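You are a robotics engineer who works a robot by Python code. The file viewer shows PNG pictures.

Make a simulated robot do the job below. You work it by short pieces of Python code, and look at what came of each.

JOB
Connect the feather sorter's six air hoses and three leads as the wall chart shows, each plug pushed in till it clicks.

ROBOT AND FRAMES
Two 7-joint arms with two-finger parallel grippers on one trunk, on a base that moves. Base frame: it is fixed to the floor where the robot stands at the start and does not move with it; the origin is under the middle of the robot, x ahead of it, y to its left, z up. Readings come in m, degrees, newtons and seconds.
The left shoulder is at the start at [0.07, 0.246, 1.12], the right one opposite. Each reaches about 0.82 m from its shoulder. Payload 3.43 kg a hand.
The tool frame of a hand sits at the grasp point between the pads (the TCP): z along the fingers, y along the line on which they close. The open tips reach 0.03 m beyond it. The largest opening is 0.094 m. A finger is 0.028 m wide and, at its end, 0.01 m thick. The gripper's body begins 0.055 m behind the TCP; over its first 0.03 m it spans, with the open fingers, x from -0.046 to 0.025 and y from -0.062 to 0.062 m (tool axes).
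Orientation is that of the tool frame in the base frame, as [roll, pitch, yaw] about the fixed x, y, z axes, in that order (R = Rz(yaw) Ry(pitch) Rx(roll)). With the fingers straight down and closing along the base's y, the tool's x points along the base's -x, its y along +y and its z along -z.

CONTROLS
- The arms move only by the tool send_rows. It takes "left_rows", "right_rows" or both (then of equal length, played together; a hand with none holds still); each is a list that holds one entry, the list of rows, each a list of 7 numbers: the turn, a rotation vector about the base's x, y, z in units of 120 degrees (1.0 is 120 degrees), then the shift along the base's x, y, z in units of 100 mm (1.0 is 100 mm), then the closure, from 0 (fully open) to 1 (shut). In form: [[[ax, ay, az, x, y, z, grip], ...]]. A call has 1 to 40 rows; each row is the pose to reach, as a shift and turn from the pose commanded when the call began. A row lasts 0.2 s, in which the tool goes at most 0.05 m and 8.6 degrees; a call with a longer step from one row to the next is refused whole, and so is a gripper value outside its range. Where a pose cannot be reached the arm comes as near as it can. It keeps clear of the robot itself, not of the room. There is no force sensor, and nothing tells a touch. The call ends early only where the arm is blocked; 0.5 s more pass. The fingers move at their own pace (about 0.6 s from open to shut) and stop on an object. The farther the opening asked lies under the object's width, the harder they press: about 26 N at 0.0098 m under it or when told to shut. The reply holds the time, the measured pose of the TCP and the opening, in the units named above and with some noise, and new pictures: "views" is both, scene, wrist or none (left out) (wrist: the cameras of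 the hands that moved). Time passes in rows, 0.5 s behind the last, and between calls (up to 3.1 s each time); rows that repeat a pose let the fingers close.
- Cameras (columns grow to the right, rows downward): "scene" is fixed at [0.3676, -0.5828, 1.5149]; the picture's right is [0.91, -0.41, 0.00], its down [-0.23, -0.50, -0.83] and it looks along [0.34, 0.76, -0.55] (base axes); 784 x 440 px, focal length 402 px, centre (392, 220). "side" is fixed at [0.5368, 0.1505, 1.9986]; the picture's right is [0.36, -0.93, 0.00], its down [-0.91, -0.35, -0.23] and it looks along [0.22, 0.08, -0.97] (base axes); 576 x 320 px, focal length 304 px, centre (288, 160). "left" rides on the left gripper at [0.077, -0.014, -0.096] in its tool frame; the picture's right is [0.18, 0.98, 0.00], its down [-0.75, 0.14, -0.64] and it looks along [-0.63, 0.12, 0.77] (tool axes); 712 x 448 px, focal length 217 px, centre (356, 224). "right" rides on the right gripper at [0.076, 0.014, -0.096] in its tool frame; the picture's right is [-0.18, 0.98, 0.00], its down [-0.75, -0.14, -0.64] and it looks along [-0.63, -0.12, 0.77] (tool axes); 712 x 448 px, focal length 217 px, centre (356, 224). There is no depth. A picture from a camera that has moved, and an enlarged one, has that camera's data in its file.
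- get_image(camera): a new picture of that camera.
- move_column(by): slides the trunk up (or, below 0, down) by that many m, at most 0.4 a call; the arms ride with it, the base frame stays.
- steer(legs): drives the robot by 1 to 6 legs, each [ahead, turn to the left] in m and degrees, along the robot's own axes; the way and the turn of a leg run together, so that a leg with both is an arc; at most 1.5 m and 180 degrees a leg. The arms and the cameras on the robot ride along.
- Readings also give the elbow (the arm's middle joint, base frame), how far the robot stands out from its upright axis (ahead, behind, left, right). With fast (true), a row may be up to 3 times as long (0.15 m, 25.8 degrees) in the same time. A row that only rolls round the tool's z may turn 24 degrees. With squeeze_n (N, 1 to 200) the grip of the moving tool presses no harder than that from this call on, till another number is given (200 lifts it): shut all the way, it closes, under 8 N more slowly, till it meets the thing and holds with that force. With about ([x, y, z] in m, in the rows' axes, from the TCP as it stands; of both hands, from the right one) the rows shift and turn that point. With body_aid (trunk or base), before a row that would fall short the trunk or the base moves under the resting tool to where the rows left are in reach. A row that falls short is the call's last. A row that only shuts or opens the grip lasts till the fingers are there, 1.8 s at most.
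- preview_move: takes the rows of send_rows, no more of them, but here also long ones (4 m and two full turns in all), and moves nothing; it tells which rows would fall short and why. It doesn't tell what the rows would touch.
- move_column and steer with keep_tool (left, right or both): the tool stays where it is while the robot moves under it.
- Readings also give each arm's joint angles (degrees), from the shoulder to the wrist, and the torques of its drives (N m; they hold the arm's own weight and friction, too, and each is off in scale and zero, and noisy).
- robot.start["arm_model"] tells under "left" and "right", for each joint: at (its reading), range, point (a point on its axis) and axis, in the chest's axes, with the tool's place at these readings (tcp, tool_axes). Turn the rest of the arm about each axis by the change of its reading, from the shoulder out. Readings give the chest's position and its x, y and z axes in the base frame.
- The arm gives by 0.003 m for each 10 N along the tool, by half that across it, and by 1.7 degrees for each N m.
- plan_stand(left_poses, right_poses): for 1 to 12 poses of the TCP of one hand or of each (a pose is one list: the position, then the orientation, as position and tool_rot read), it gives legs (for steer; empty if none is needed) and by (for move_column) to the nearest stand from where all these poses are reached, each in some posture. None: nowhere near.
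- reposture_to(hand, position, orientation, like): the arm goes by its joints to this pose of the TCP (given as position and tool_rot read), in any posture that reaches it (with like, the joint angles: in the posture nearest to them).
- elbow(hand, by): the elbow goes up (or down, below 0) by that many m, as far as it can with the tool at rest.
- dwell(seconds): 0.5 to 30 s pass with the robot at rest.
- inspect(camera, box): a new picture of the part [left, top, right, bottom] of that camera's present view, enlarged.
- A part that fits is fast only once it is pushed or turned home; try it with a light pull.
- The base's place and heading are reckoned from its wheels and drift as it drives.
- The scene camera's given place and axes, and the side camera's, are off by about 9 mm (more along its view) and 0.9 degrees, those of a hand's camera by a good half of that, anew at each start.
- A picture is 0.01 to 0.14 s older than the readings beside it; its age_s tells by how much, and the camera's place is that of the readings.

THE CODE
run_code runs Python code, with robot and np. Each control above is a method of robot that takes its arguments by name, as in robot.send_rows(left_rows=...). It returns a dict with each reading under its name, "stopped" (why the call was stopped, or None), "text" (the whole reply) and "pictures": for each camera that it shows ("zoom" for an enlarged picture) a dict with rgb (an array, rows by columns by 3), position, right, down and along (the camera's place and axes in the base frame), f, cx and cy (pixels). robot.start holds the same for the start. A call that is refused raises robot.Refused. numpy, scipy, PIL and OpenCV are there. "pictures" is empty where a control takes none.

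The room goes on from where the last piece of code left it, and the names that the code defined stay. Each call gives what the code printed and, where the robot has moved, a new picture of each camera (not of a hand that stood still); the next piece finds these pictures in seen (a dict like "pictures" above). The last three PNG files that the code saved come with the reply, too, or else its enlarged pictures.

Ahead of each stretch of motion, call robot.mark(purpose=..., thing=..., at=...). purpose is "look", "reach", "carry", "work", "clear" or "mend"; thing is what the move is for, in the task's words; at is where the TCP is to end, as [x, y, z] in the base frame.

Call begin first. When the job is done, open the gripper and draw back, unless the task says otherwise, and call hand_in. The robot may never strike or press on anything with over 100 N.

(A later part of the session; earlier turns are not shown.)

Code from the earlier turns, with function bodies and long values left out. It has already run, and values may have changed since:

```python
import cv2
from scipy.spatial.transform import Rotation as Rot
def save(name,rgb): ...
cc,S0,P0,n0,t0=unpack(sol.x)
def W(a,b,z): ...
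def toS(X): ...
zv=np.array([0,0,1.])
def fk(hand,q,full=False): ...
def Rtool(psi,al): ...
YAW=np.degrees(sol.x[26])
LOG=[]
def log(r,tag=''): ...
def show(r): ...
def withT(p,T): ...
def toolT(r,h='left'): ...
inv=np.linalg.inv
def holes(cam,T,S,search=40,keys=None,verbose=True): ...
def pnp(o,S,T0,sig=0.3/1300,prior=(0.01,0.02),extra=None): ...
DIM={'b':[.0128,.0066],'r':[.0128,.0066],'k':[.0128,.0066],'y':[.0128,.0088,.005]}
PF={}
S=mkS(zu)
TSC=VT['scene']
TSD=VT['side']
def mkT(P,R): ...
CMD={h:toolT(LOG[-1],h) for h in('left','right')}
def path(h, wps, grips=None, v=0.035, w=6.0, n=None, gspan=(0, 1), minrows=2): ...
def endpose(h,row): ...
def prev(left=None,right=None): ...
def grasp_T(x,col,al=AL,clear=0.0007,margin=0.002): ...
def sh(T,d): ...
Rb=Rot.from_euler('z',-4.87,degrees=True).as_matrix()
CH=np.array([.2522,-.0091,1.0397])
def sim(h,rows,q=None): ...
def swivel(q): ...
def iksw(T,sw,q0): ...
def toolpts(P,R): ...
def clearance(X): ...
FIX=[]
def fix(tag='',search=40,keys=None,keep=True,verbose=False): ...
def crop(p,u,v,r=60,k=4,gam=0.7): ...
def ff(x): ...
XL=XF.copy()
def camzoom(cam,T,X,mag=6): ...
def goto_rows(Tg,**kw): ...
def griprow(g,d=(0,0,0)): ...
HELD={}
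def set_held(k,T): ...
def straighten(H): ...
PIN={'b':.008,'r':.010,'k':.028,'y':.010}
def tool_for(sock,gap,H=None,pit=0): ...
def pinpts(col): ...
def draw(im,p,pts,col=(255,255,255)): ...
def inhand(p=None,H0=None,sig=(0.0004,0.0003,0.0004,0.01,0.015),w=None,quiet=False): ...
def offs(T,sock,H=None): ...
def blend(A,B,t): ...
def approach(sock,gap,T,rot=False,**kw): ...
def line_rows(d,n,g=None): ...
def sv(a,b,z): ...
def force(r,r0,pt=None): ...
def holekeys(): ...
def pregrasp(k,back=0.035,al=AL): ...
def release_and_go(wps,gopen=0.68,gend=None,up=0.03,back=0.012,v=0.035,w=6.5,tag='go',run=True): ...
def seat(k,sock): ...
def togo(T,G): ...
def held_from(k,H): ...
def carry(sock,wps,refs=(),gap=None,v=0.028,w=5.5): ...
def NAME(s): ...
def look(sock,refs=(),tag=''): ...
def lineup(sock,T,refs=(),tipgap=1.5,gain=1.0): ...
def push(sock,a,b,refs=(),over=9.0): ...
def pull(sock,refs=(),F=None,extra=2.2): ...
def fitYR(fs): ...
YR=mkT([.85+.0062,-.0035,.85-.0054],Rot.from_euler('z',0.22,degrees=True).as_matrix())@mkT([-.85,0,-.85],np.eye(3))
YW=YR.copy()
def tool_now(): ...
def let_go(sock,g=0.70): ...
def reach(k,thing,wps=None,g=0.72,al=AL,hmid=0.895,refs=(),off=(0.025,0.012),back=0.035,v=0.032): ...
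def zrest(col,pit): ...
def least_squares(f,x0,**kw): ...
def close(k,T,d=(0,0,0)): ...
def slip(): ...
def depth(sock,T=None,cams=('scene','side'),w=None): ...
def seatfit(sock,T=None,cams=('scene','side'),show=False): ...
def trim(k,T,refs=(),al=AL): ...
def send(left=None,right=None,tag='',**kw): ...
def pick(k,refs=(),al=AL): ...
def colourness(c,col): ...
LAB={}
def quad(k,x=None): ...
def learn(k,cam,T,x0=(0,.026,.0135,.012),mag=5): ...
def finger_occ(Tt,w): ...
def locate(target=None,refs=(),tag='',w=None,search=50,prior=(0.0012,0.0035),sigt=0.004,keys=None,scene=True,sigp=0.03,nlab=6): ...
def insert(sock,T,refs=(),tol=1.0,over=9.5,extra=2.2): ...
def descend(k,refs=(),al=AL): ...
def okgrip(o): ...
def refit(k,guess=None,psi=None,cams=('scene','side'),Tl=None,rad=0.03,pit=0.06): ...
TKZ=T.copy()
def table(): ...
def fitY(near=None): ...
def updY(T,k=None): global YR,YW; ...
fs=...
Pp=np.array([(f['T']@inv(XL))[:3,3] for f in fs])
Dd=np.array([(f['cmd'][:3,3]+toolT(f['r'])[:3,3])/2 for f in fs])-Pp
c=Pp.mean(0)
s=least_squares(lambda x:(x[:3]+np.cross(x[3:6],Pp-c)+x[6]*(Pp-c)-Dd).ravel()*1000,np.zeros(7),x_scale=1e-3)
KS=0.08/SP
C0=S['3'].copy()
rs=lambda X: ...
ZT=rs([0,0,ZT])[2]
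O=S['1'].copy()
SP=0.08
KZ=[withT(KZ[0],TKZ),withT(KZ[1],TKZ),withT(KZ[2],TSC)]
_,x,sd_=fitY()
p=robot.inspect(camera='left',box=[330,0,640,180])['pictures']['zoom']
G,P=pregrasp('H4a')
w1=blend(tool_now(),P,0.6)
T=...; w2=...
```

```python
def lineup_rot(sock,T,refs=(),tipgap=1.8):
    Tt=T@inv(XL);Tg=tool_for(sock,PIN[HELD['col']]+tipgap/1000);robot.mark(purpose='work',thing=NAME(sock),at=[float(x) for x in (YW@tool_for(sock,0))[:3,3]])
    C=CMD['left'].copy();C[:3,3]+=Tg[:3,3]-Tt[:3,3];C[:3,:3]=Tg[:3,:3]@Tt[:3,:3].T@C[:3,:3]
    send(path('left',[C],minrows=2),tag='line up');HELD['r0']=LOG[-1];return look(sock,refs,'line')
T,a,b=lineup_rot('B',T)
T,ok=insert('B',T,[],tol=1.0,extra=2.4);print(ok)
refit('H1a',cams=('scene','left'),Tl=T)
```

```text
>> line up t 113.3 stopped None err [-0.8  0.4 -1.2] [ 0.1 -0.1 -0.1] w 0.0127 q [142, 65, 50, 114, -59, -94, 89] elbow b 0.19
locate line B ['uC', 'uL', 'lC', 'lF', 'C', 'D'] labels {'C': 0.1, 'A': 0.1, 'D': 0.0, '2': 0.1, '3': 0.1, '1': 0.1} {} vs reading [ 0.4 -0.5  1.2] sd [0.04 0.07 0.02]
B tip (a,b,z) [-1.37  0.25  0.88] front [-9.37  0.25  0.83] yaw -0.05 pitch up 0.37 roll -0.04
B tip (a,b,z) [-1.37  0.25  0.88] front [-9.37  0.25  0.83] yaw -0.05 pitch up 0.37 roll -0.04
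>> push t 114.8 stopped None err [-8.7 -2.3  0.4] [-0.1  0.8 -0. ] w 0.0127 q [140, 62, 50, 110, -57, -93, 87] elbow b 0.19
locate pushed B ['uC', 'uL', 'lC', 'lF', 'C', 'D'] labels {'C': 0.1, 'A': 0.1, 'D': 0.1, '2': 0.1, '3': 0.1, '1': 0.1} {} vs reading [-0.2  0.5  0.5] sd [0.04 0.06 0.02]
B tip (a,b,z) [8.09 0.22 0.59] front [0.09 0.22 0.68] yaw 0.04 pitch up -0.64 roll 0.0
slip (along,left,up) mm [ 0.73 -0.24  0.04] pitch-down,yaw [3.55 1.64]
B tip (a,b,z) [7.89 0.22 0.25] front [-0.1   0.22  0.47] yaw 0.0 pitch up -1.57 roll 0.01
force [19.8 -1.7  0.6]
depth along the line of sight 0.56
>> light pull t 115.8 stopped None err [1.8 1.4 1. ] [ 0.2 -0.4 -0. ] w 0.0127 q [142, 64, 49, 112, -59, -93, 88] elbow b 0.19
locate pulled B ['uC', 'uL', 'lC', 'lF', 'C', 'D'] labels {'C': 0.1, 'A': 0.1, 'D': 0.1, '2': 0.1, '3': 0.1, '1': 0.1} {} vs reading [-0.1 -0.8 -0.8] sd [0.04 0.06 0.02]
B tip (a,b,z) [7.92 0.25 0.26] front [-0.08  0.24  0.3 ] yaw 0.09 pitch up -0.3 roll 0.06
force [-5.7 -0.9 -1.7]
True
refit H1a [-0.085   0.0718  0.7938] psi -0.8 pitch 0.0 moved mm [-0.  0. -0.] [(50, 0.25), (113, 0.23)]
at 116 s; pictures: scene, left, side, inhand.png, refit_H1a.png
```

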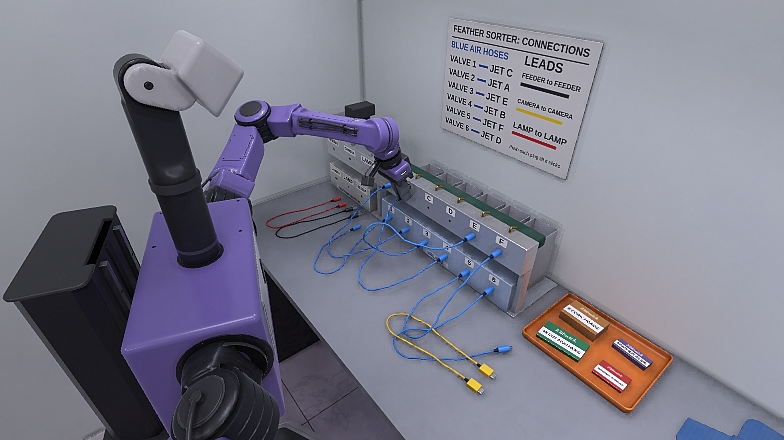

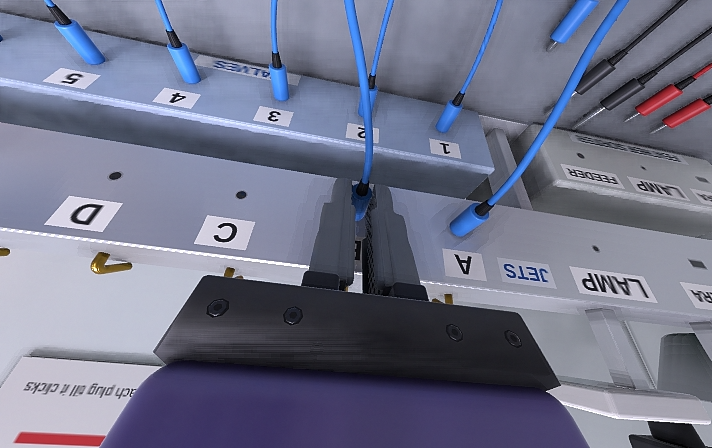

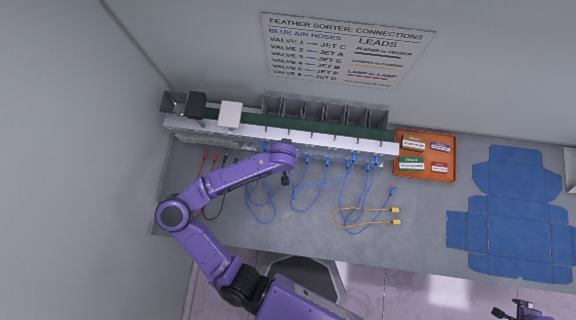

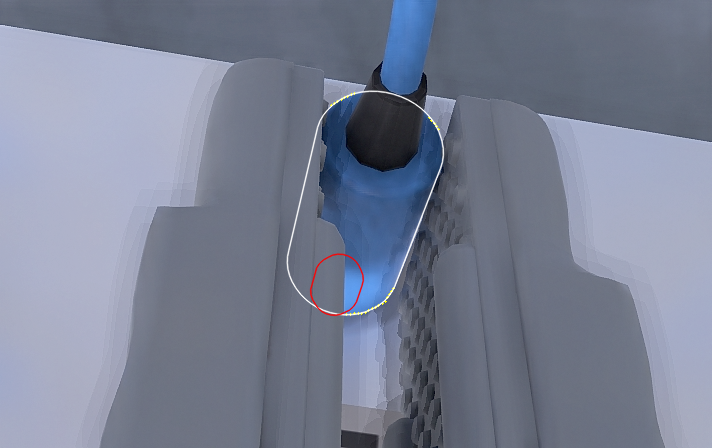

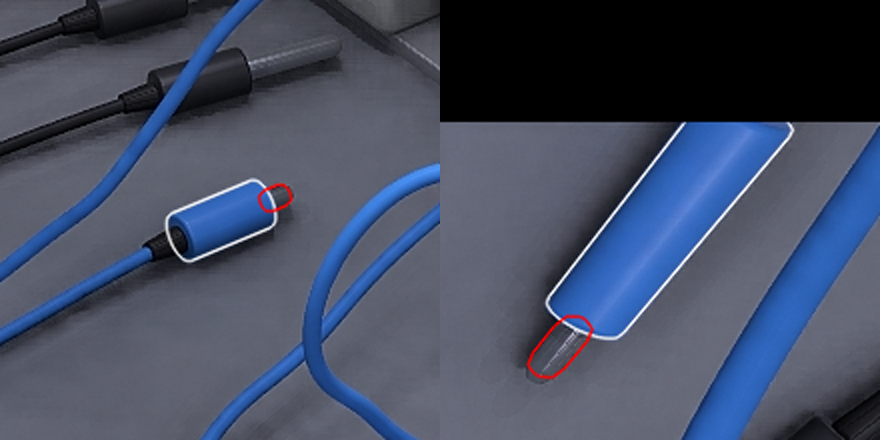

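```python
let_go('B',0.72)
G,P=pregrasp('H1a');w1=blend(tool_now(),P,0.4);w1[:3,3]=W(-0.075,-0.02,1.015);w2=blend(tool_now(),P,0.9);w2[:3,3]=W(-0.10,0.07,0.975)
T=reach('H1a','air hose plug for jet C',wps=[w1,w2],g=0.72,refs=['R1','R2'],off=(0.03,0.012))
```

```text
>> open t 116.4 stopped None err [-0.2 -1.   0.5] [-0.1  0.1 -0.1] w 0.0269 q [142, 63, 49, 112, -58, -93, 88] elbow b 0.19
every row is in reach
>> pre H1a t 119.3 stopped None err [1.9 0.4 0.3] [ 0.1 -0.   0. ] w 0.0269 q [147, 122, 41, 134, -83, -114, 74] elbow b 0.25
locate pre H1a ['uF', 'lC', 'lL'] labels {'B': 0.1, '2': 0.1, '3': 0.1} {'H1a': (140, 0.3), 'R1': (141, 1.4), 'R2': (140, 1.4)} vs reading [-1.6  1.   0.2] sd [0.17 0.21 0.1 ] plug shift [-0.27 -0.23] 0.7 pitch up 1.6
at 119 s; pictures: scene, left, side, loc.png
```

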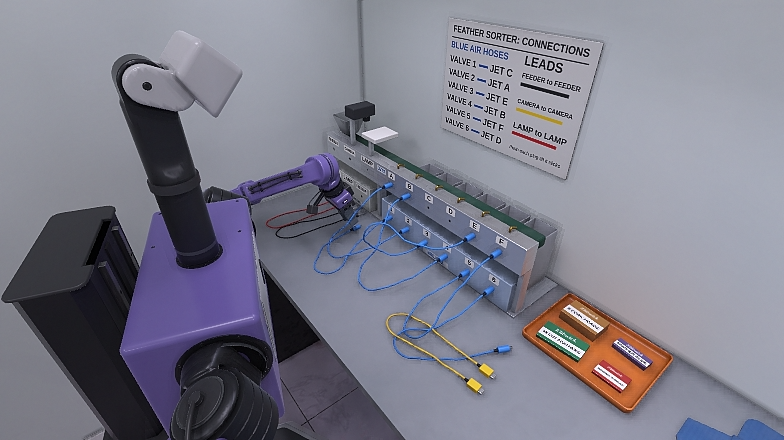

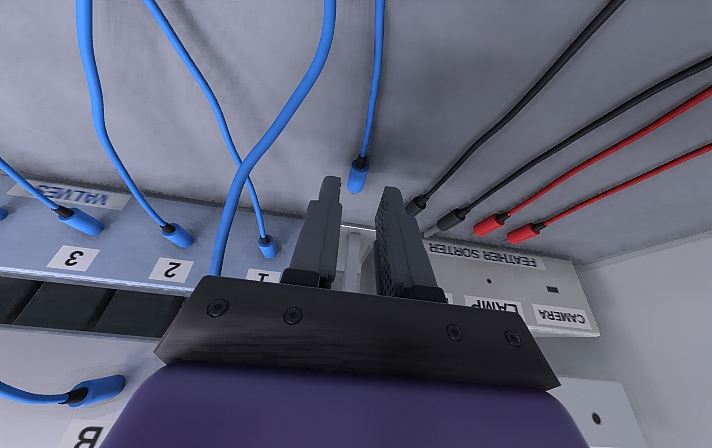

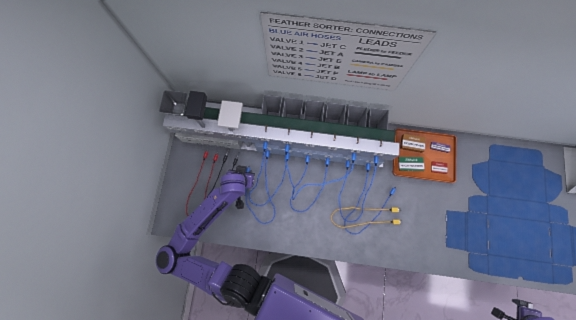

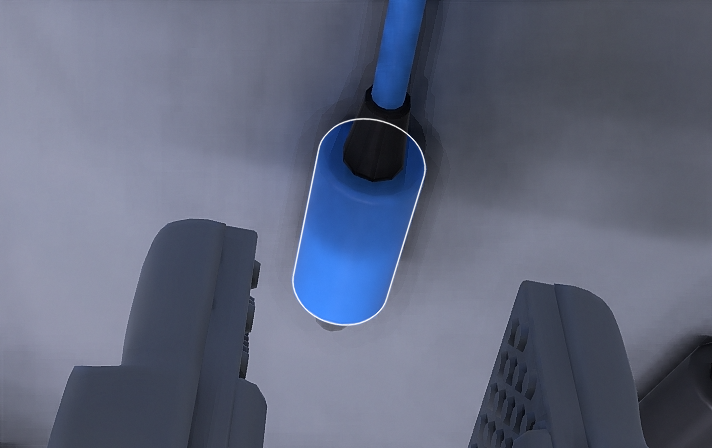

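```python
print('elbow',toS(LOG[-1]['left_elbow']))
if pick('H1a',['R1','R2']):
    Tn=tool_now();Tc=tool_for('C',0.03)
    w1=sh(Tn,zv*0.10);w2=blend(Tn,Tc,0.3);w2[:3,3]=W(-0.10,0.035,0.995);w3=blend(Tn,Tc,0.8);w3[:3,3]=W(-0.085,-0.09,1.01);w4=Tc.copy();w4[:3,3]=W(-0.075,-0.153,0.99)
    T=carry('C',[w1,w2,w3,w4],[],v=0.033)
```

```text
elbow [-0.4393  0.2502  0.9113]
>> down H1a t 120.7 stopped None err [-0.2 -0.2 -1.2] [-0.   0.  -0.2] w 0.0269 q [149, 123, 34, 130, -91, -108, 70] elbow b 0.24
locate at H1a ['lC'] labels {'2': 0.1, '3': 0.1} {'H1a': (138, 0.3), 'R1': (140, 1.7), 'R2': (140, 1.9)} vs reading [0.3 1.  0.1] sd [0.22 0.31 0.13] plug shift [-0.28 -0.03] -0.2 pitch up 1.4
to go fwd,left,up [ 0.06 -0.75  1.06] yaw 0.0
>> close H1a t 121.2 stopped None err [-0.3 -0.4 -1.2] [-0.   0.  -0.2] w 0.0122 q [149, 123, 34, 130, -91, -108, 70] elbow b 0.24
in hand: n 23 res 0.26 shift (along,left,up) mm [ 0.65 -0.04  0.05] yaw,pitch-down [0.02 0.03]
held H1a [-3.78 -0.04 28.89] [-0.936  0.     0.351] finger margin 3.14
every row is in reach
>> to C t 124.8 stopped None err [ 0.3  0.5 -0.6] [ 0.2 -0.1  0.1] w 0.0121 q [134, 50, 56, 108, -56, -91, 98] elbow b 0.13
locate pre C ['lF', 'D'] labels {'D': 0.1, 'B': 0.1, 'E': 0.1, 'A': 0.1, '3': 0.1, '4': 0.1} {} vs reading [-0.3 -1.1  0.9] sd [0.05 0.08 0.02]
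slip (along,left,up) mm [ 0.11 -0.02  0.04] pitch-down,yaw [-0.01  0.19]
C tip (a,b,z) [-2.77 -0.65  0.32] front [-10.77  -0.67   0.31] yaw 0.14 pitch up 0.09 roll -0.05
at 125 s; pictures: scene, left, side, loc.png, inhand.png
```

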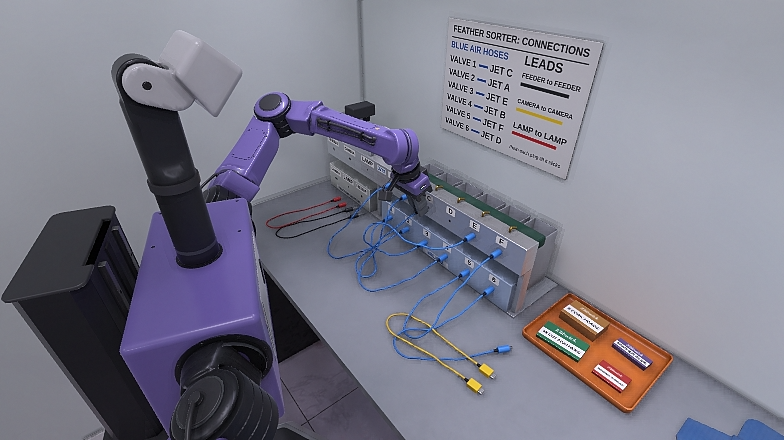

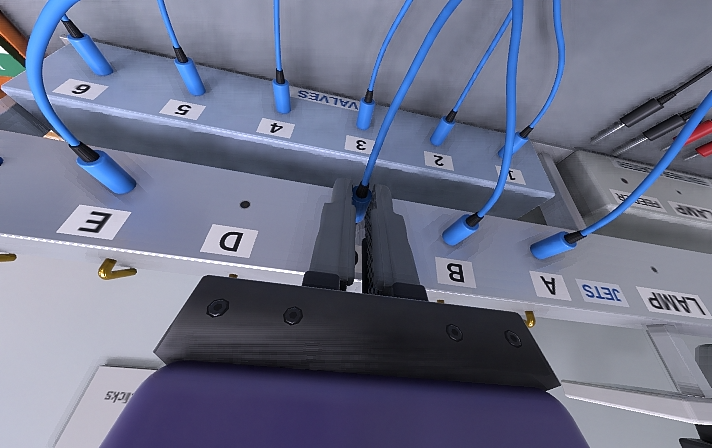

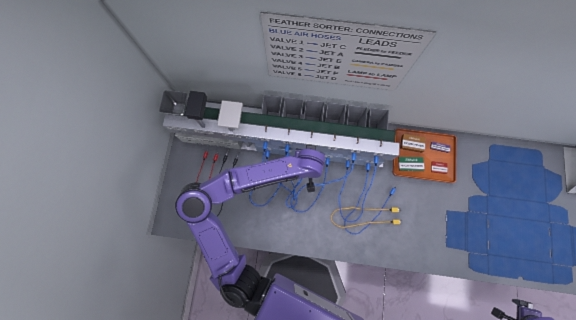

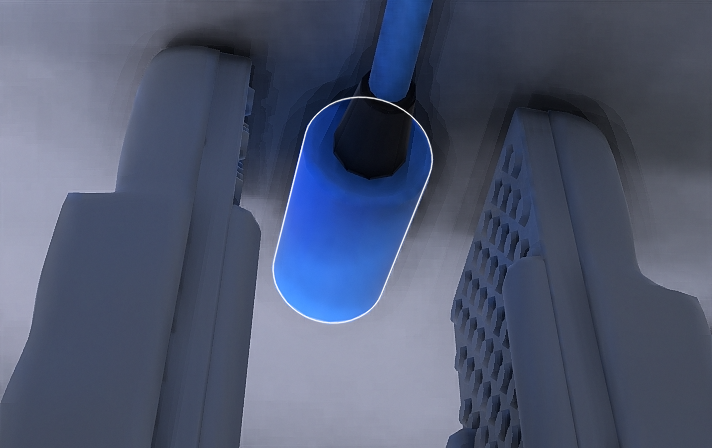

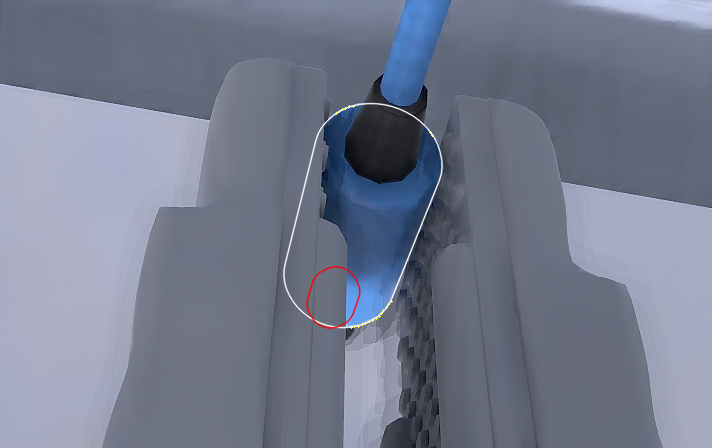

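```python
T,ok=insert('C',T,[],tol=1.0,extra=2.4);print(ok)
for r in LOG[-60:]:
    if 'left_elbow' in r and any(s in r['tag'] for s in('pre','down','to ')): print(r['tag'].ljust(10),toS(r['left_position']).round(2),'elbow',toS(r['left_elbow']).round(2),'sw',round(swivel(r['left_joint angles'])),np.round(r['left_joint angles']))
```

```text
C tip (a,b,z) [-2.77 -0.65  0.32] front [-10.77  -0.67   0.31] yaw 0.14 pitch up 0.09 roll -0.05
>> push t 126.6 stopped None err [-8.2 -2.8 -0.5] [ 0.1  0.9 -0.1] w 0.0121 q [132, 49, 57, 104, -55, -92, 95] elbow b 0.13
locate pushed C ['lF', 'D'] labels {'D': 0.1, 'B': 0.1, 'E': 0.1, 'A': 0.1, '3': 0.1, '4': 0.1} {} vs reading [-0.1  0.6  1.4] sd [0.05 0.06 0.02]
C tip (a,b,z) [8.31 0.02 0.19] front [0.31 0.01 0.32] yaw 0.04 pitch up -0.89 roll 0.15
slip (along,left,up) mm [-0.02 -0.    0.02] pitch-down,yaw [-0.7   0.32]
C tip (a,b,z) [8.17 0.08 0.43] front [0.17 0.06 0.46] yaw 0.17 pitch up -0.2 roll 0.15
force [17.6 -1.   0.5]
depth along the line of sight 0.83
>> light pull t 127.5 stopped None err [ 2.6 -0.4  0.1] [ 0.  -0.4 -0.2] w 0.0121 q [133, 50, 56, 107, -57, -91, 96] elbow b 0.13
locate pulled C ['lF', 'D'] labels {'D': 0.1, 'B': 0.1, 'E': 0.1, 'A': 0.1, '3': 0.1, '4': 0.1} {} vs reading [0.2 0.8 0. ] sd [0.04 0.06 0.02]
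C tip (a,b,z) [8.2  0.1  0.44] front [0.2  0.07 0.3 ] yaw 0.22 pitch up 1.02 roll 0.01
force [-6.4  1.3 -0.9]
True
to 4       [-0.03 -0.25  0.86] elbow [-0.23  0.02  1.2 ] sw 46 [130.  26.  41. 103. -63. -63.  99.]
pre H3b    [-0.11 -0.18  0.85] elbow [-0.26  0.07  1.22] sw 44 [142.  33.  33. 127. -74. -62. 120.]
down H3b   [-0.1  -0.18  0.82] elbow [-0.24  0.07  1.2 ] sw 45 [136.  33.  32. 125. -81. -59. 120.]
to 3       [-0.04 -0.16  0.86] elbow [-0.25  0.09  1.19] sw 49 [137.  39.  33. 112. -69. -62.  97.]
pre H2b    [-0.07 -0.08  0.85] elbow [-0.29  0.17  1.18] sw 56 [150.  54.  20. 126. -79. -66. 104.]
down H2b   [-0.05 -0.07  0.82] elbow [-0.27  0.16  1.17] sw 54 [143.  53.  20. 122. -84. -62. 104.]
to 2       [-0.04 -0.08  0.86] elbow [-0.28  0.17  1.17] sw 57 [146.  54.  24. 118. -71. -65.  87.]
pre H1b    [-0.12  0.02  0.85] elbow [-0.4   0.26  0.95] sw 108 [ 149.  112.   33.  138.  -84. -110.   87.]
down H1b   [-0.1   0.02  0.82] elbow [-0.41  0.26  0.95] sw 106 [ 149.  111.   27.  134.  -92. -103.   82.]
to 1       [-0.03 -0.    0.86] elbow [-0.33  0.24  1.07] sw 82 [145.  82.  31. 120. -80. -84.  80.]
pre H2a    [-0.07 -0.03  0.85] elbow [-0.32  0.24  1.08] sw 79 [146.  79.  28. 128. -84. -86.  99.]
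down H2a   [-0.06 -0.03  0.81] elbow [-0.31  0.23  1.09] sw 75 [140.  76.  27. 125. -89. -77.  96.]
to A       [-0.04 -0.    0.97] elbow [-0.33  0.24  1.1 ] sw 88 [ 151.   80.   44.  116.  -60. -103.   84.]
pre H3a    [-0.11 -0.12  0.85] elbow [-0.27  0.18  1.13] sw 69 [132.  61.  42. 131. -81. -81. 111.]
down H3a   [-0.09 -0.12  0.82] elbow [-0.26  0.18  1.12] sw 68 [127.  60.  41. 128. -88. -75. 106.]
to E       [-0.03 -0.32  0.97] elbow [-0.22 -0.01  1.2 ] sw 54 [127.  20.  60.  87. -49. -87. 103.]
pre H4a    [-0.08 -0.21  0.85] elbow [-0.23  0.11  1.15] sw 63 [123.  44.  51. 118. -78. -74. 104.]
down H4a   [-0.06 -0.21  0.82] elbow [-0.21  0.09  1.13] sw 62 [119.  42.  49. 115. -83. -70. 104.]
to B       [-0.03 -0.08  0.97] elbow [-0.29  0.19  1.15] sw 75 [141.  63.  50. 111. -54. -96.  90.]
pre H1a    [-0.11  0.07  0.85] elbow [-0.44  0.25  0.91] sw 116 [ 147.  122.   41.  134.  -83. -114.   74.]
down H1a   [-0.09  0.07  0.81] elbow [-0.44  0.24  0.91] sw 116 [ 149.  123.   34.  130.  -91. -108.   70.]
to C       [-0.03 -0.16  0.97] elbow [-0.25  0.13  1.17] sw 68 [134.  50.  56. 108. -56. -91.  98.]
at 128 s; pictures: scene, left, side, inhand.png
```

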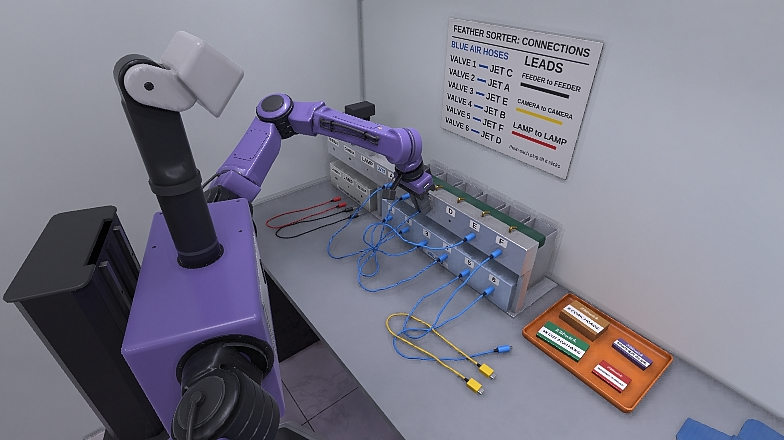

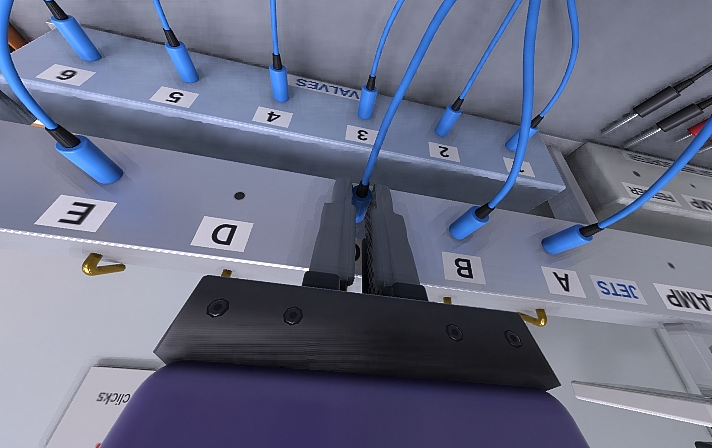

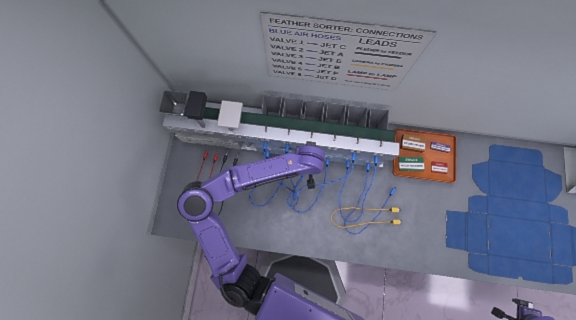

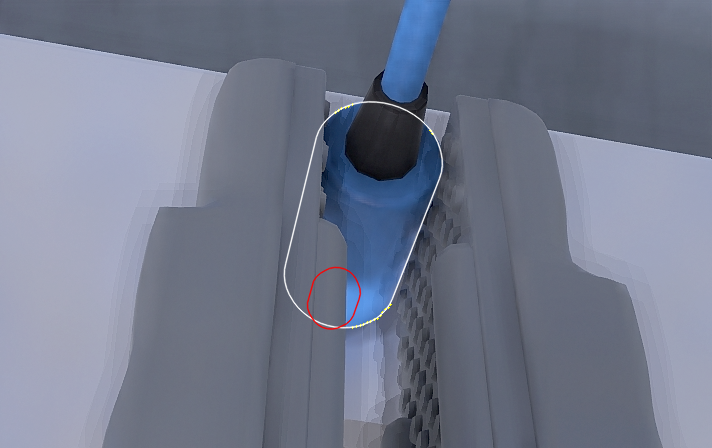

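```python
refit('Y2');refit('H6b')
let_go('C',0.66)
G,P=pregrasp('Y2');Tn=tool_now()
w1=blend(Tn,P,0.3);w1[:3,3]=W(-0.12,-0.26,1.02);w2=blend(Tn,P,0.8);w2[:3,3]=W(-0.2,-0.44,0.97)
T=reach('Y2','yellow camera lead plug',wps=[w1,w2],g=0.66,refs=['H6b'],off=(0.03,0.012),v=0.04)
```

```text
refit Y2 [-0.2081 -0.535   0.7929] psi -82.6 pitch 1.6 moved mm [-0.2 -0.   0.3] [(96, 0.38), (49, 0.39)]
refit H6b [-0.0901 -0.5145  0.7938] psi -27.4 pitch -0.0 moved mm [ 0.1 -1.   0. ] [(76, 0.27), (40, 0.34)]
>> open t 128.3 stopped None err [-1.1  0.3 -0.4] [-0.1  0.2 -0.1] w 0.0322 q [133, 50, 56, 107, -56, -91, 96] elbow b 0.14
every row is in reach
>> pre Y2 t 132.1 stopped None err [-0.3 -0.2 -1.2] [0.3 0.  0. ] w 0.0322 q [99, 4, 78, 85, -68, -69, 37] elbow b -0.11
locate pre Y2 [] labels {} {'Y2': (142, 0.3), 'H6b': (138, 1.0)} vs reading [-1.2 -0.3  0.2] sd [0.56 0.55 0.42] plug shift [0.   0.09] -0.1 pitch up 1.3
at 132 s; pictures: scene, left, side, refit_Y2.png, refit_H6b.png, loc.png
```

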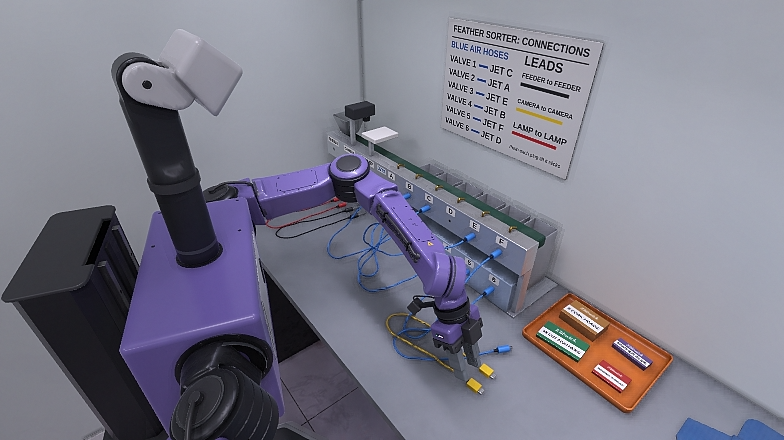

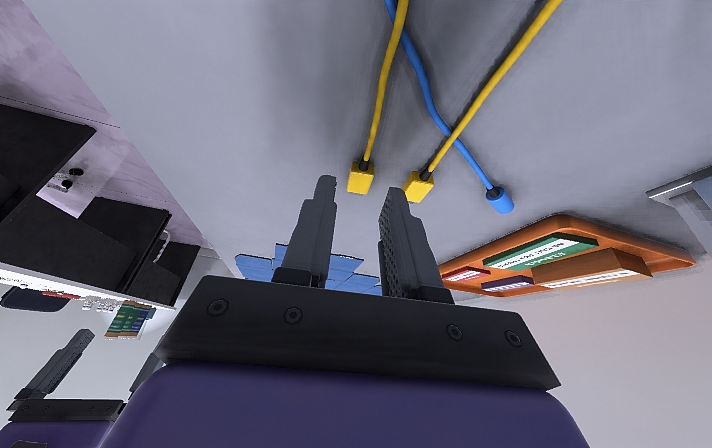

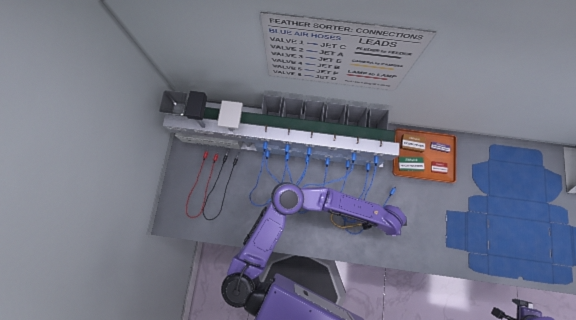

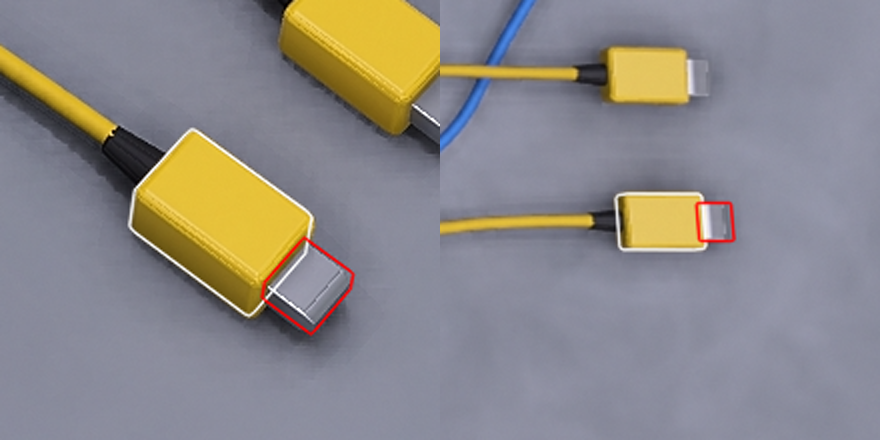

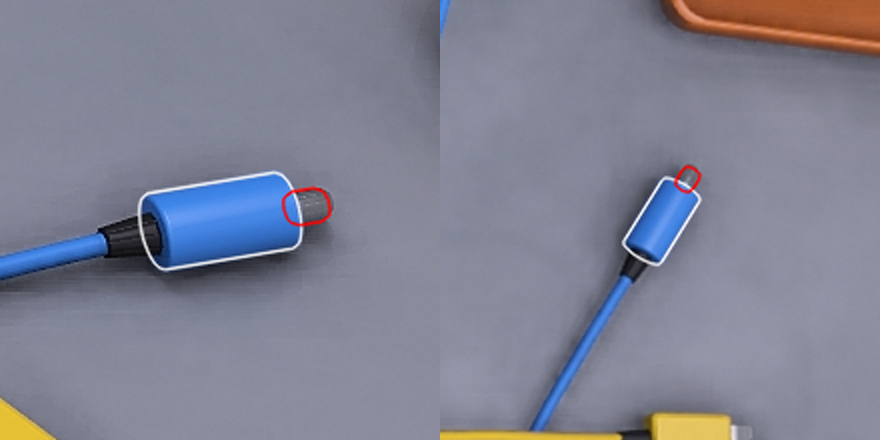

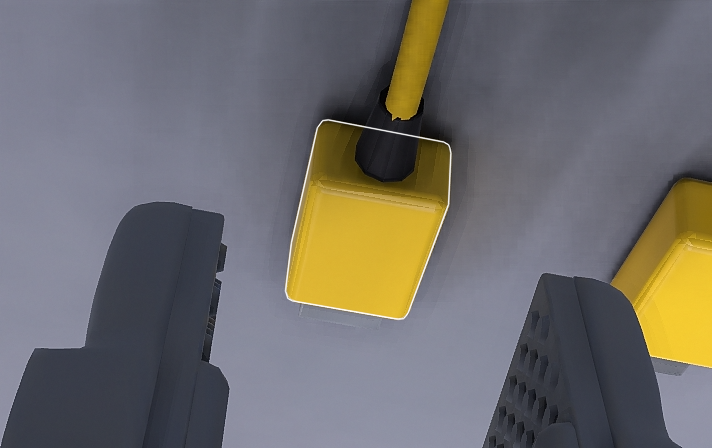

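```python
ok=pick('Y2',['H6b'])
p=camzoom('scene',TSC,PF['Y2'][:3]);save('t1',cv2.resize(p['rgb'][100:340,240:540],None,fx=3,fy=3,interpolation=cv2.INTER_CUBIC))
```

```text
>> down Y2 t 133.2 stopped None err [-1.6 -0.8 -0.7] [ 0.1 -0.1  0.3] w 0.0322 q [96, 1, 76, 81, -71, -65, 36] elbow b -0.13
locate at Y2 [] labels {} {'Y2': (142, 0.3), 'H6b': (138, 1.3)} vs reading [-0.2  0.1  1.3] sd [0.46 0.53 0.38] plug shift [-0.16  0.48] -0.3 pitch up 1.3
to go fwd,left,up [-0.14  2.06 -0.64] yaw -0.4
>> close Y2 t 133.7 stopped None err [-1.5 -1.  -1. ] [ 0.1 -0.1  0.3] w 0.0167 q [96, 1, 76, 81, -71, -65, 35] elbow b -0.12
in hand: n 43 res 0.31 shift (along,left,up) mm [ 0.68 -0.23  0.05] yaw,pitch-down [-0.81 -0.23]
held Y2 [-3.14 -0.23 31.81] [-0.938 -0.014  0.347] finger margin 2.96
at 134 s; pictures: scene, left, side, loc.png, inhand.png, t1.png
```

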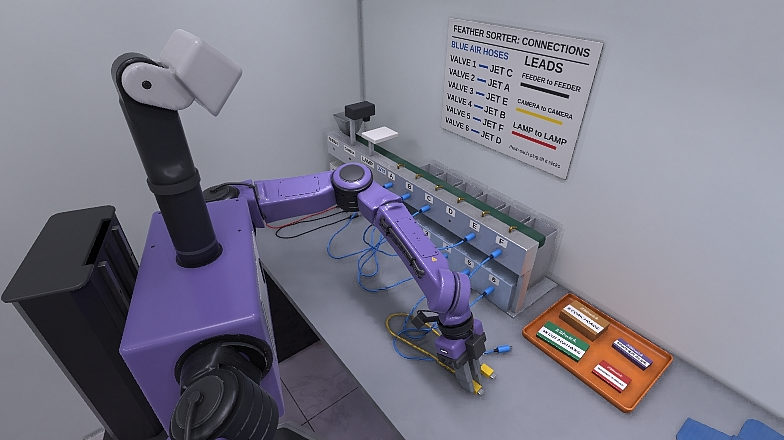

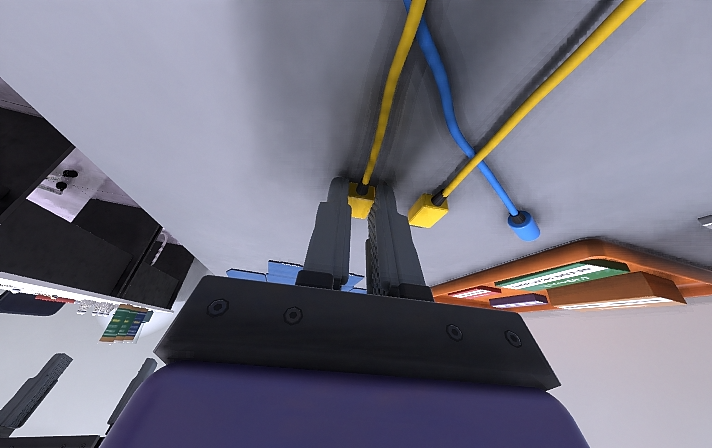

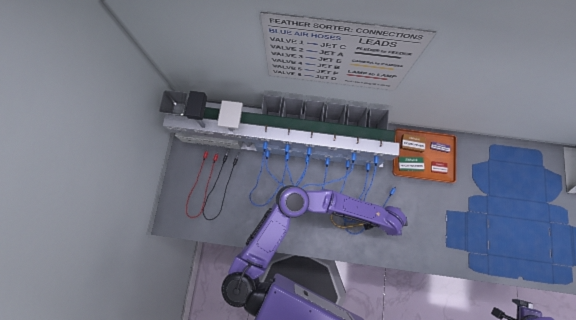

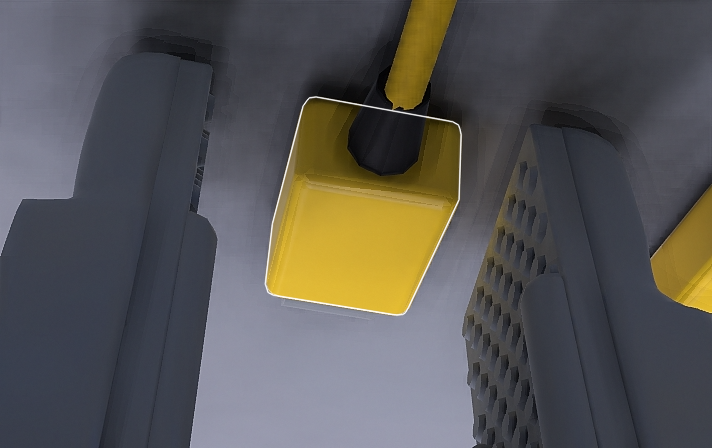

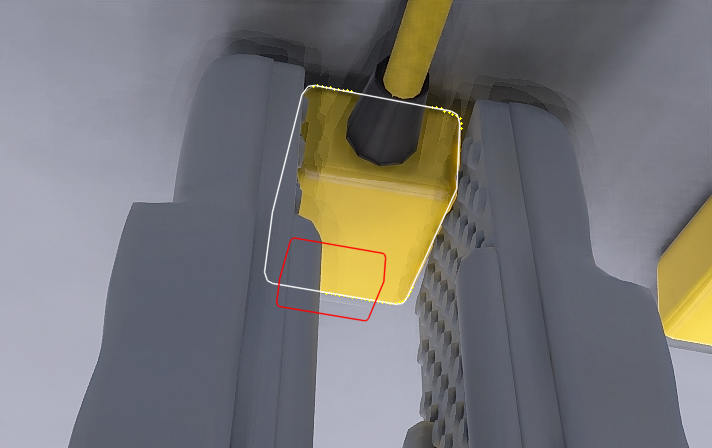

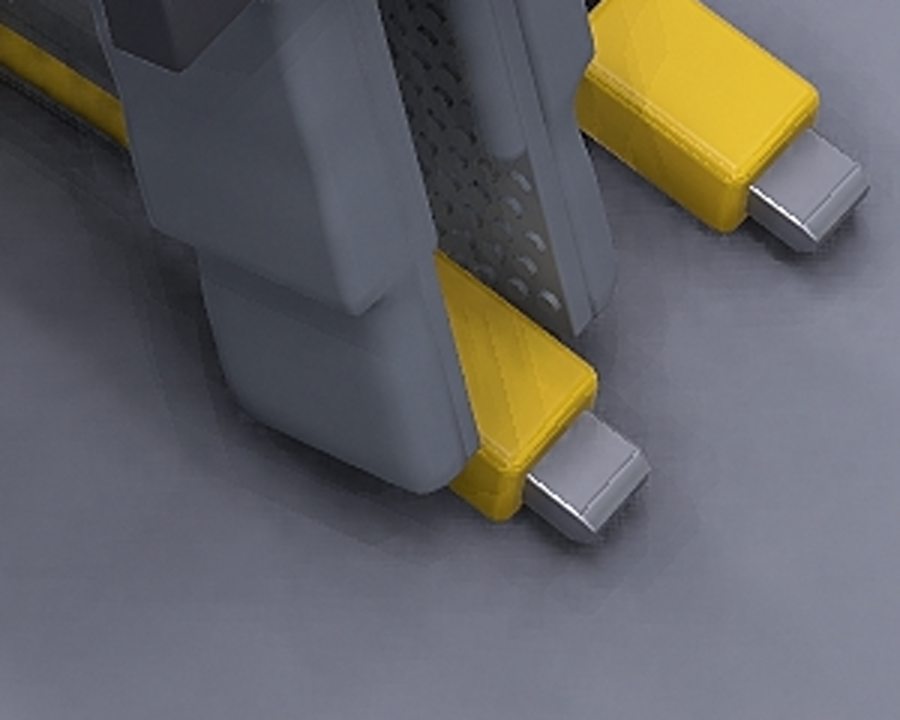

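```python
PIN['y']=0.0105
Tn=tool_now();robot.mark(purpose='carry',thing=NAME('lC'),at=[float(x) for x in (YW@tool_for('lC',0.013))[:3,3]])
w1=sh(Tn,zv*0.06);w2=mkT(W(-0.24,-0.43,0.97),Rtool(YAW-68,22));w3=mkT(W(-0.235,-0.28,1.0),Rtool(YAW-40,22))
rows=path('left',[YW@w1,YW@w2,YW@w3],v=0.033)
if prev(rows): r=send(rows,tag='lift Y2');print(toS(r['left_elbow']))
# where the arm would stand after a turn of the base
for th in(20,28):
    Rb2=Rot.from_euler('z',-4.87+th,degrees=True).as_matrix();_Rb=Rb;Rb=Rb2
    for k in['lC','uF','uL','lF']:
        q,e=iksw(YW@mkT(S[k]-n0*0.04+[0,0,.027],Rtool(YAW,22)),60,[130,60,40,100,-70,-70,60]);print(th,k,q.round(0),round(e,1),toS(Rb@fk('left',q,True)[2][3]+CH).round(2))
    Rb=_Rb
```

```text
every row is in reach
>> lift Y2 t 136.7 stopped None err [-1.  -1.6 -0. ] [-0.  -0.1 -0. ] w 0.0168 q [136, 41, 73, 130, -50, -84, 89] elbow b 0.09
[-0.2538  0.0933  1.2065]
20 lC [132.  62.  27.  76. -48. -59.  14.] 0.0 [-0.43  0.28  1.12]
20 uF [146.  56.  22.  72. -36. -73.  15.] 0.0 [-0.44  0.26  1.17]
20 uL [144.  49.  36.  95. -50. -72.  49.] 0.0 [-0.42  0.24  1.19]
20 lF [132.  55.  33.  96. -64. -58.  45.] 0.0 [-0.41  0.26  1.14]
28 lC [116.  50.  44.  66. -46. -62.  12.] 0.0 [-0.43  0.27  1.11]
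28 uF [128.  46.  41.  62. -35. -76.  15.] 0.0 [-0.44  0.26  1.15]
28 uL [131.  39.  50.  86. -48. -73.  47.] 0.0 [-0.42  0.23  1.18]
28 lF [120.  44.  47.  87. -61. -59.  43.] 0.0 [-0.41  0.25  1.13]
at 137 s; pictures: scene, left, side
```

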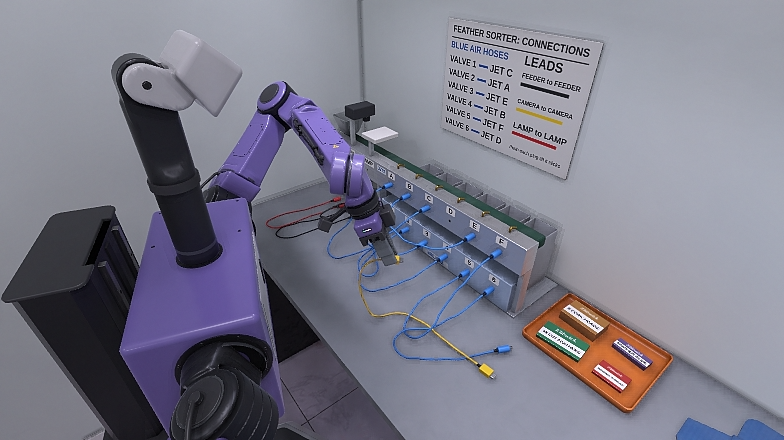

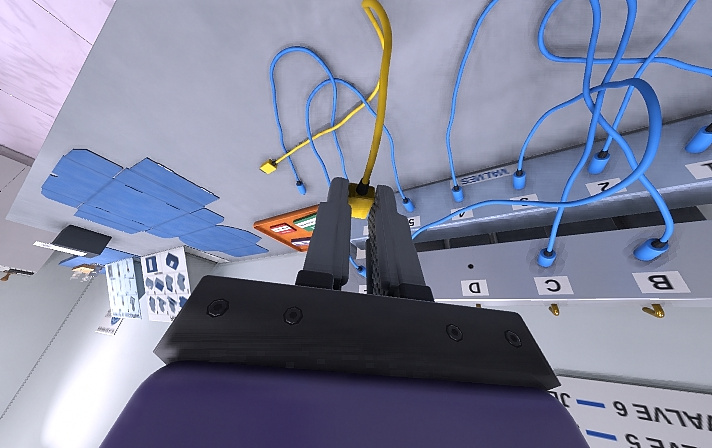

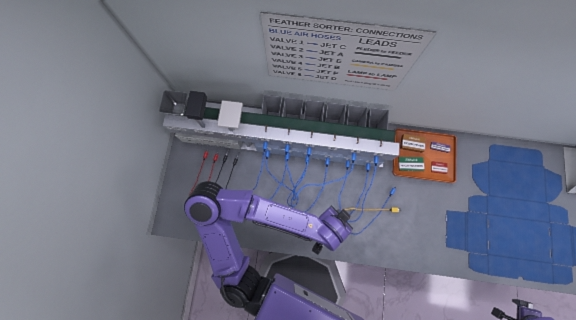

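```python
T=locate(None,[],'lifted Y2');slip()
r0=LOG[-1];r=log(robot.steer(legs=[[0.0,26.0]]),'steer2');show(r);print(r['chest axes'],r0['chest axes'],r0['chest position'],r['stands out'])
```

```text
locate lifted Y2 ['D'] labels {'D': 0.1, 'C': 0.1, 'B': 0.1, '4': 0.1, '3': 0.1, '2': 0.1} {} vs reading [0.9 0.5 0.1] sd [0.34 0.45 0.39]
slip (along,left,up) mm [ 0.02 -0.03  0.04] pitch-down,yaw [0.21 0.1 ]
t 138.5; stopped None; left_position [0.5898, 0.1828, 0.9947]; left_tool_rot [179.9, 22.1, 179.1]; left_grip_width 0.0168; left_joint angles [136.2, 40.6, 73.2, 129.8, -50.1, -83.5, 88.6]; left_joint torques [7.15, -1.76, 8.55, -4.88, -0.3, -0.18, 0.14]; left_elbow [0.3307, 0.4619, 1.2061]; right_position [0.7844, -0.4329, 0.9507]; right_tool_rot [-179.9, 20.0, 125.8]; right_elbow [0.4563, -0.5034, 1.0174]; robot x, y, heading [0.2482, -0.0091, 20.9]; chest position [0.2521, -0.0097, 1.0411]; 
[[0.936, 0.3521, 0.0001], [-0.3521, 0.936, 0.0007], [0.0002, -0.0006, 1.0]] [[0.9964, -0.0853, -0.0001], [0.0853, 0.9964, 0.0002], [0.0001, -0.0002, 1.0]] [0.2521, -0.0093, 1.0411] [0.414, 0.272, 0.482, 0.62]
at 139 s; pictures: scene, right, left, side, inhand.png
```

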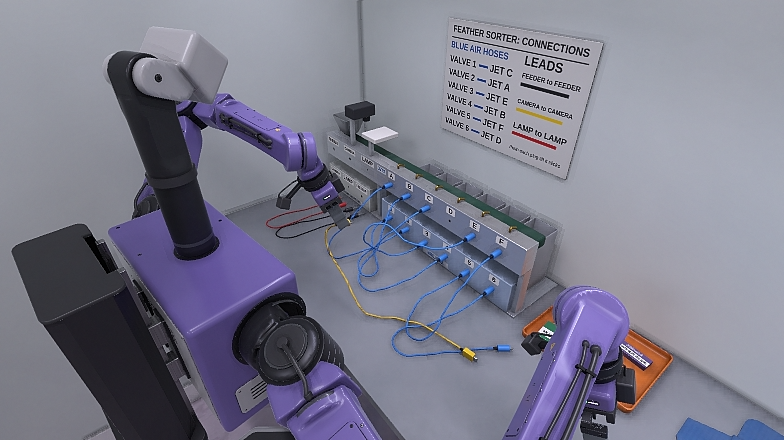

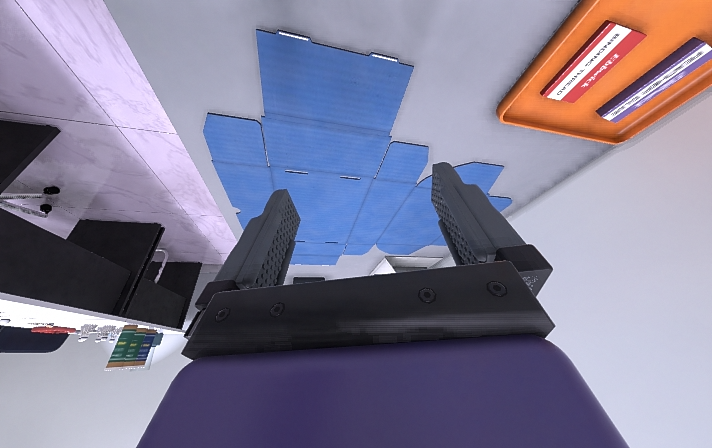

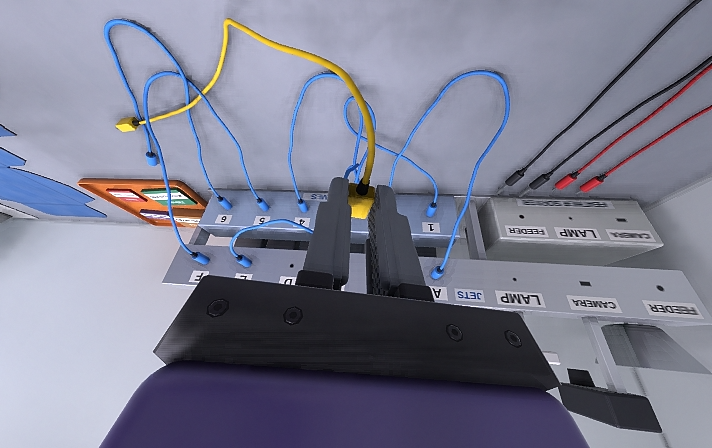

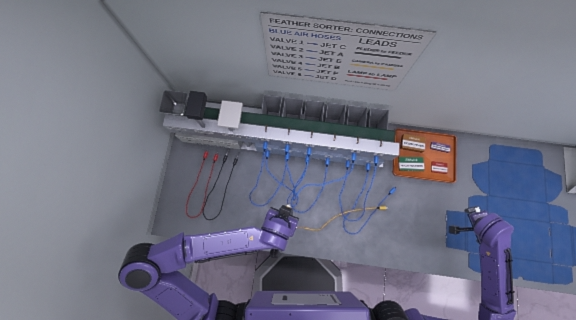

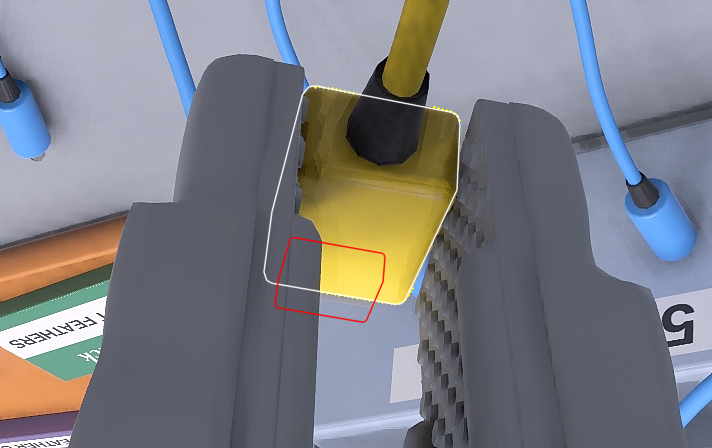

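```python
def chestT(r): 
    R=np.array(r['chest axes']).T;return mkT(r['chest position'],Rot.from_euler('z',np.arctan2(R[1,0],R[0,0])).as_matrix())
def after_steer(r0,r):
    global Rb,CH,FIX,OLDFIX
    D=chestT(r)@inv(chestT(r0));D[2,3]=0
    for h in CMD: CMD[h]=D@CMD[h]
    Rb=chestT(r)[:3,:3];CH=np.array(r['chest position']);OLDFIX=FIX;FIX=[]
    print('reading - cmd',(toolT(r)[:3,3]-CMD['left'][:3,3])*1000)
def fitY(near=None,which='cmd'):
    fs=[f for f in FIX if not any(s in f['tag'] for s in('push','press','pull','more','again','dwell','closed','labels','open'))]
    Tt=[f['T']@inv(XL) for f in fs];P=np.array([t[:3,3] for t in Tt]);c=P.mean(0) if near is None else near
    wt=0.3+np.exp(-np.linalg.norm(P-c,axis=1)**2/0.15**2)
    M=[f['cmd'] if which=='cmd' else toolT(f['r']) for f in fs];D=np.array([m[:3,3] for m in M])-P
    Rv=np.array([Rot.from_matrix(m[:3,:3]@t[:3,:3].T).as_rotvec() for m,t in zip(M,Tt)])
    def f(x): return np.r_[((x[:3]+np.cross(x[3:],P-c)-D)*wt[:,None]).ravel()/.0008,((x[3:]-Rv)*wt[:,None]).ravel()/.003,x[3:5]/.002]
    x=least_squares(f,np.zeros(6),x_scale=1e-3).x
    return mkT(c+x[:3],Rot.from_rotvec(x[3:]).as_matrix())@mkT(-c,np.eye(3)),x
def updY(T,k=None):
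    global YR,YW
    c=(T@inv(XL))[:3,3];YR=fitY(c,'r')[0];YW=fitY(c,'cmd')[0]
after_steer(r0,r);r['cmd']=CMD['left'].copy()
T0=tool_now()@XL;o=holes('left',T0,S,110,holekeys());T1,e,_=pnp(o,S,T0,prior=(0.006,0.012));print(e)
YR=toolT(LOG[-1])@inv(T1@inv(XL));T=locate(None,[],'new stand');print(fitY()[1])
p=robot.inspect(camera='scene',box=[370,280,530,380])['pictures']['zoom'];save('t1',p['rgb'])
p=robot.inspect(camera='left',box=[90,10,290,190])['pictures']['zoom'];save('t2',p['rgb'])
```

```text
reading - cmd [ 0.7233 -1.027   0.9897]
left uF [-58.    8.3] 1.25 0.93
left uC [-45.2   7.2] 1.03 0.98
left uL [-35.7   6. ] 1.44 0.89
left lC [-46.4  13.4] 1.01 0.97
left lL [-38.5  11.8] 1.47 0.93
left lF [-32.3  10.1] 1.2 0.95
left D [-21.7   1.4] 1.11 0.96
0.0737844924677885
locate new stand ['uF', 'uC', 'uL', 'lC', 'lF'] labels {'1': 0.1, '4': 0.1, '5': 0.1, '6': 0.1} {} vs reading [ 0.  -0.   0.1] sd [0.22 0.45 0.12]
[ 0.0085 -0.0046 -0.0073 -0.0014 -0.0001 -0.0041]
at 139 s; pictures: t1.png, t2.png
```

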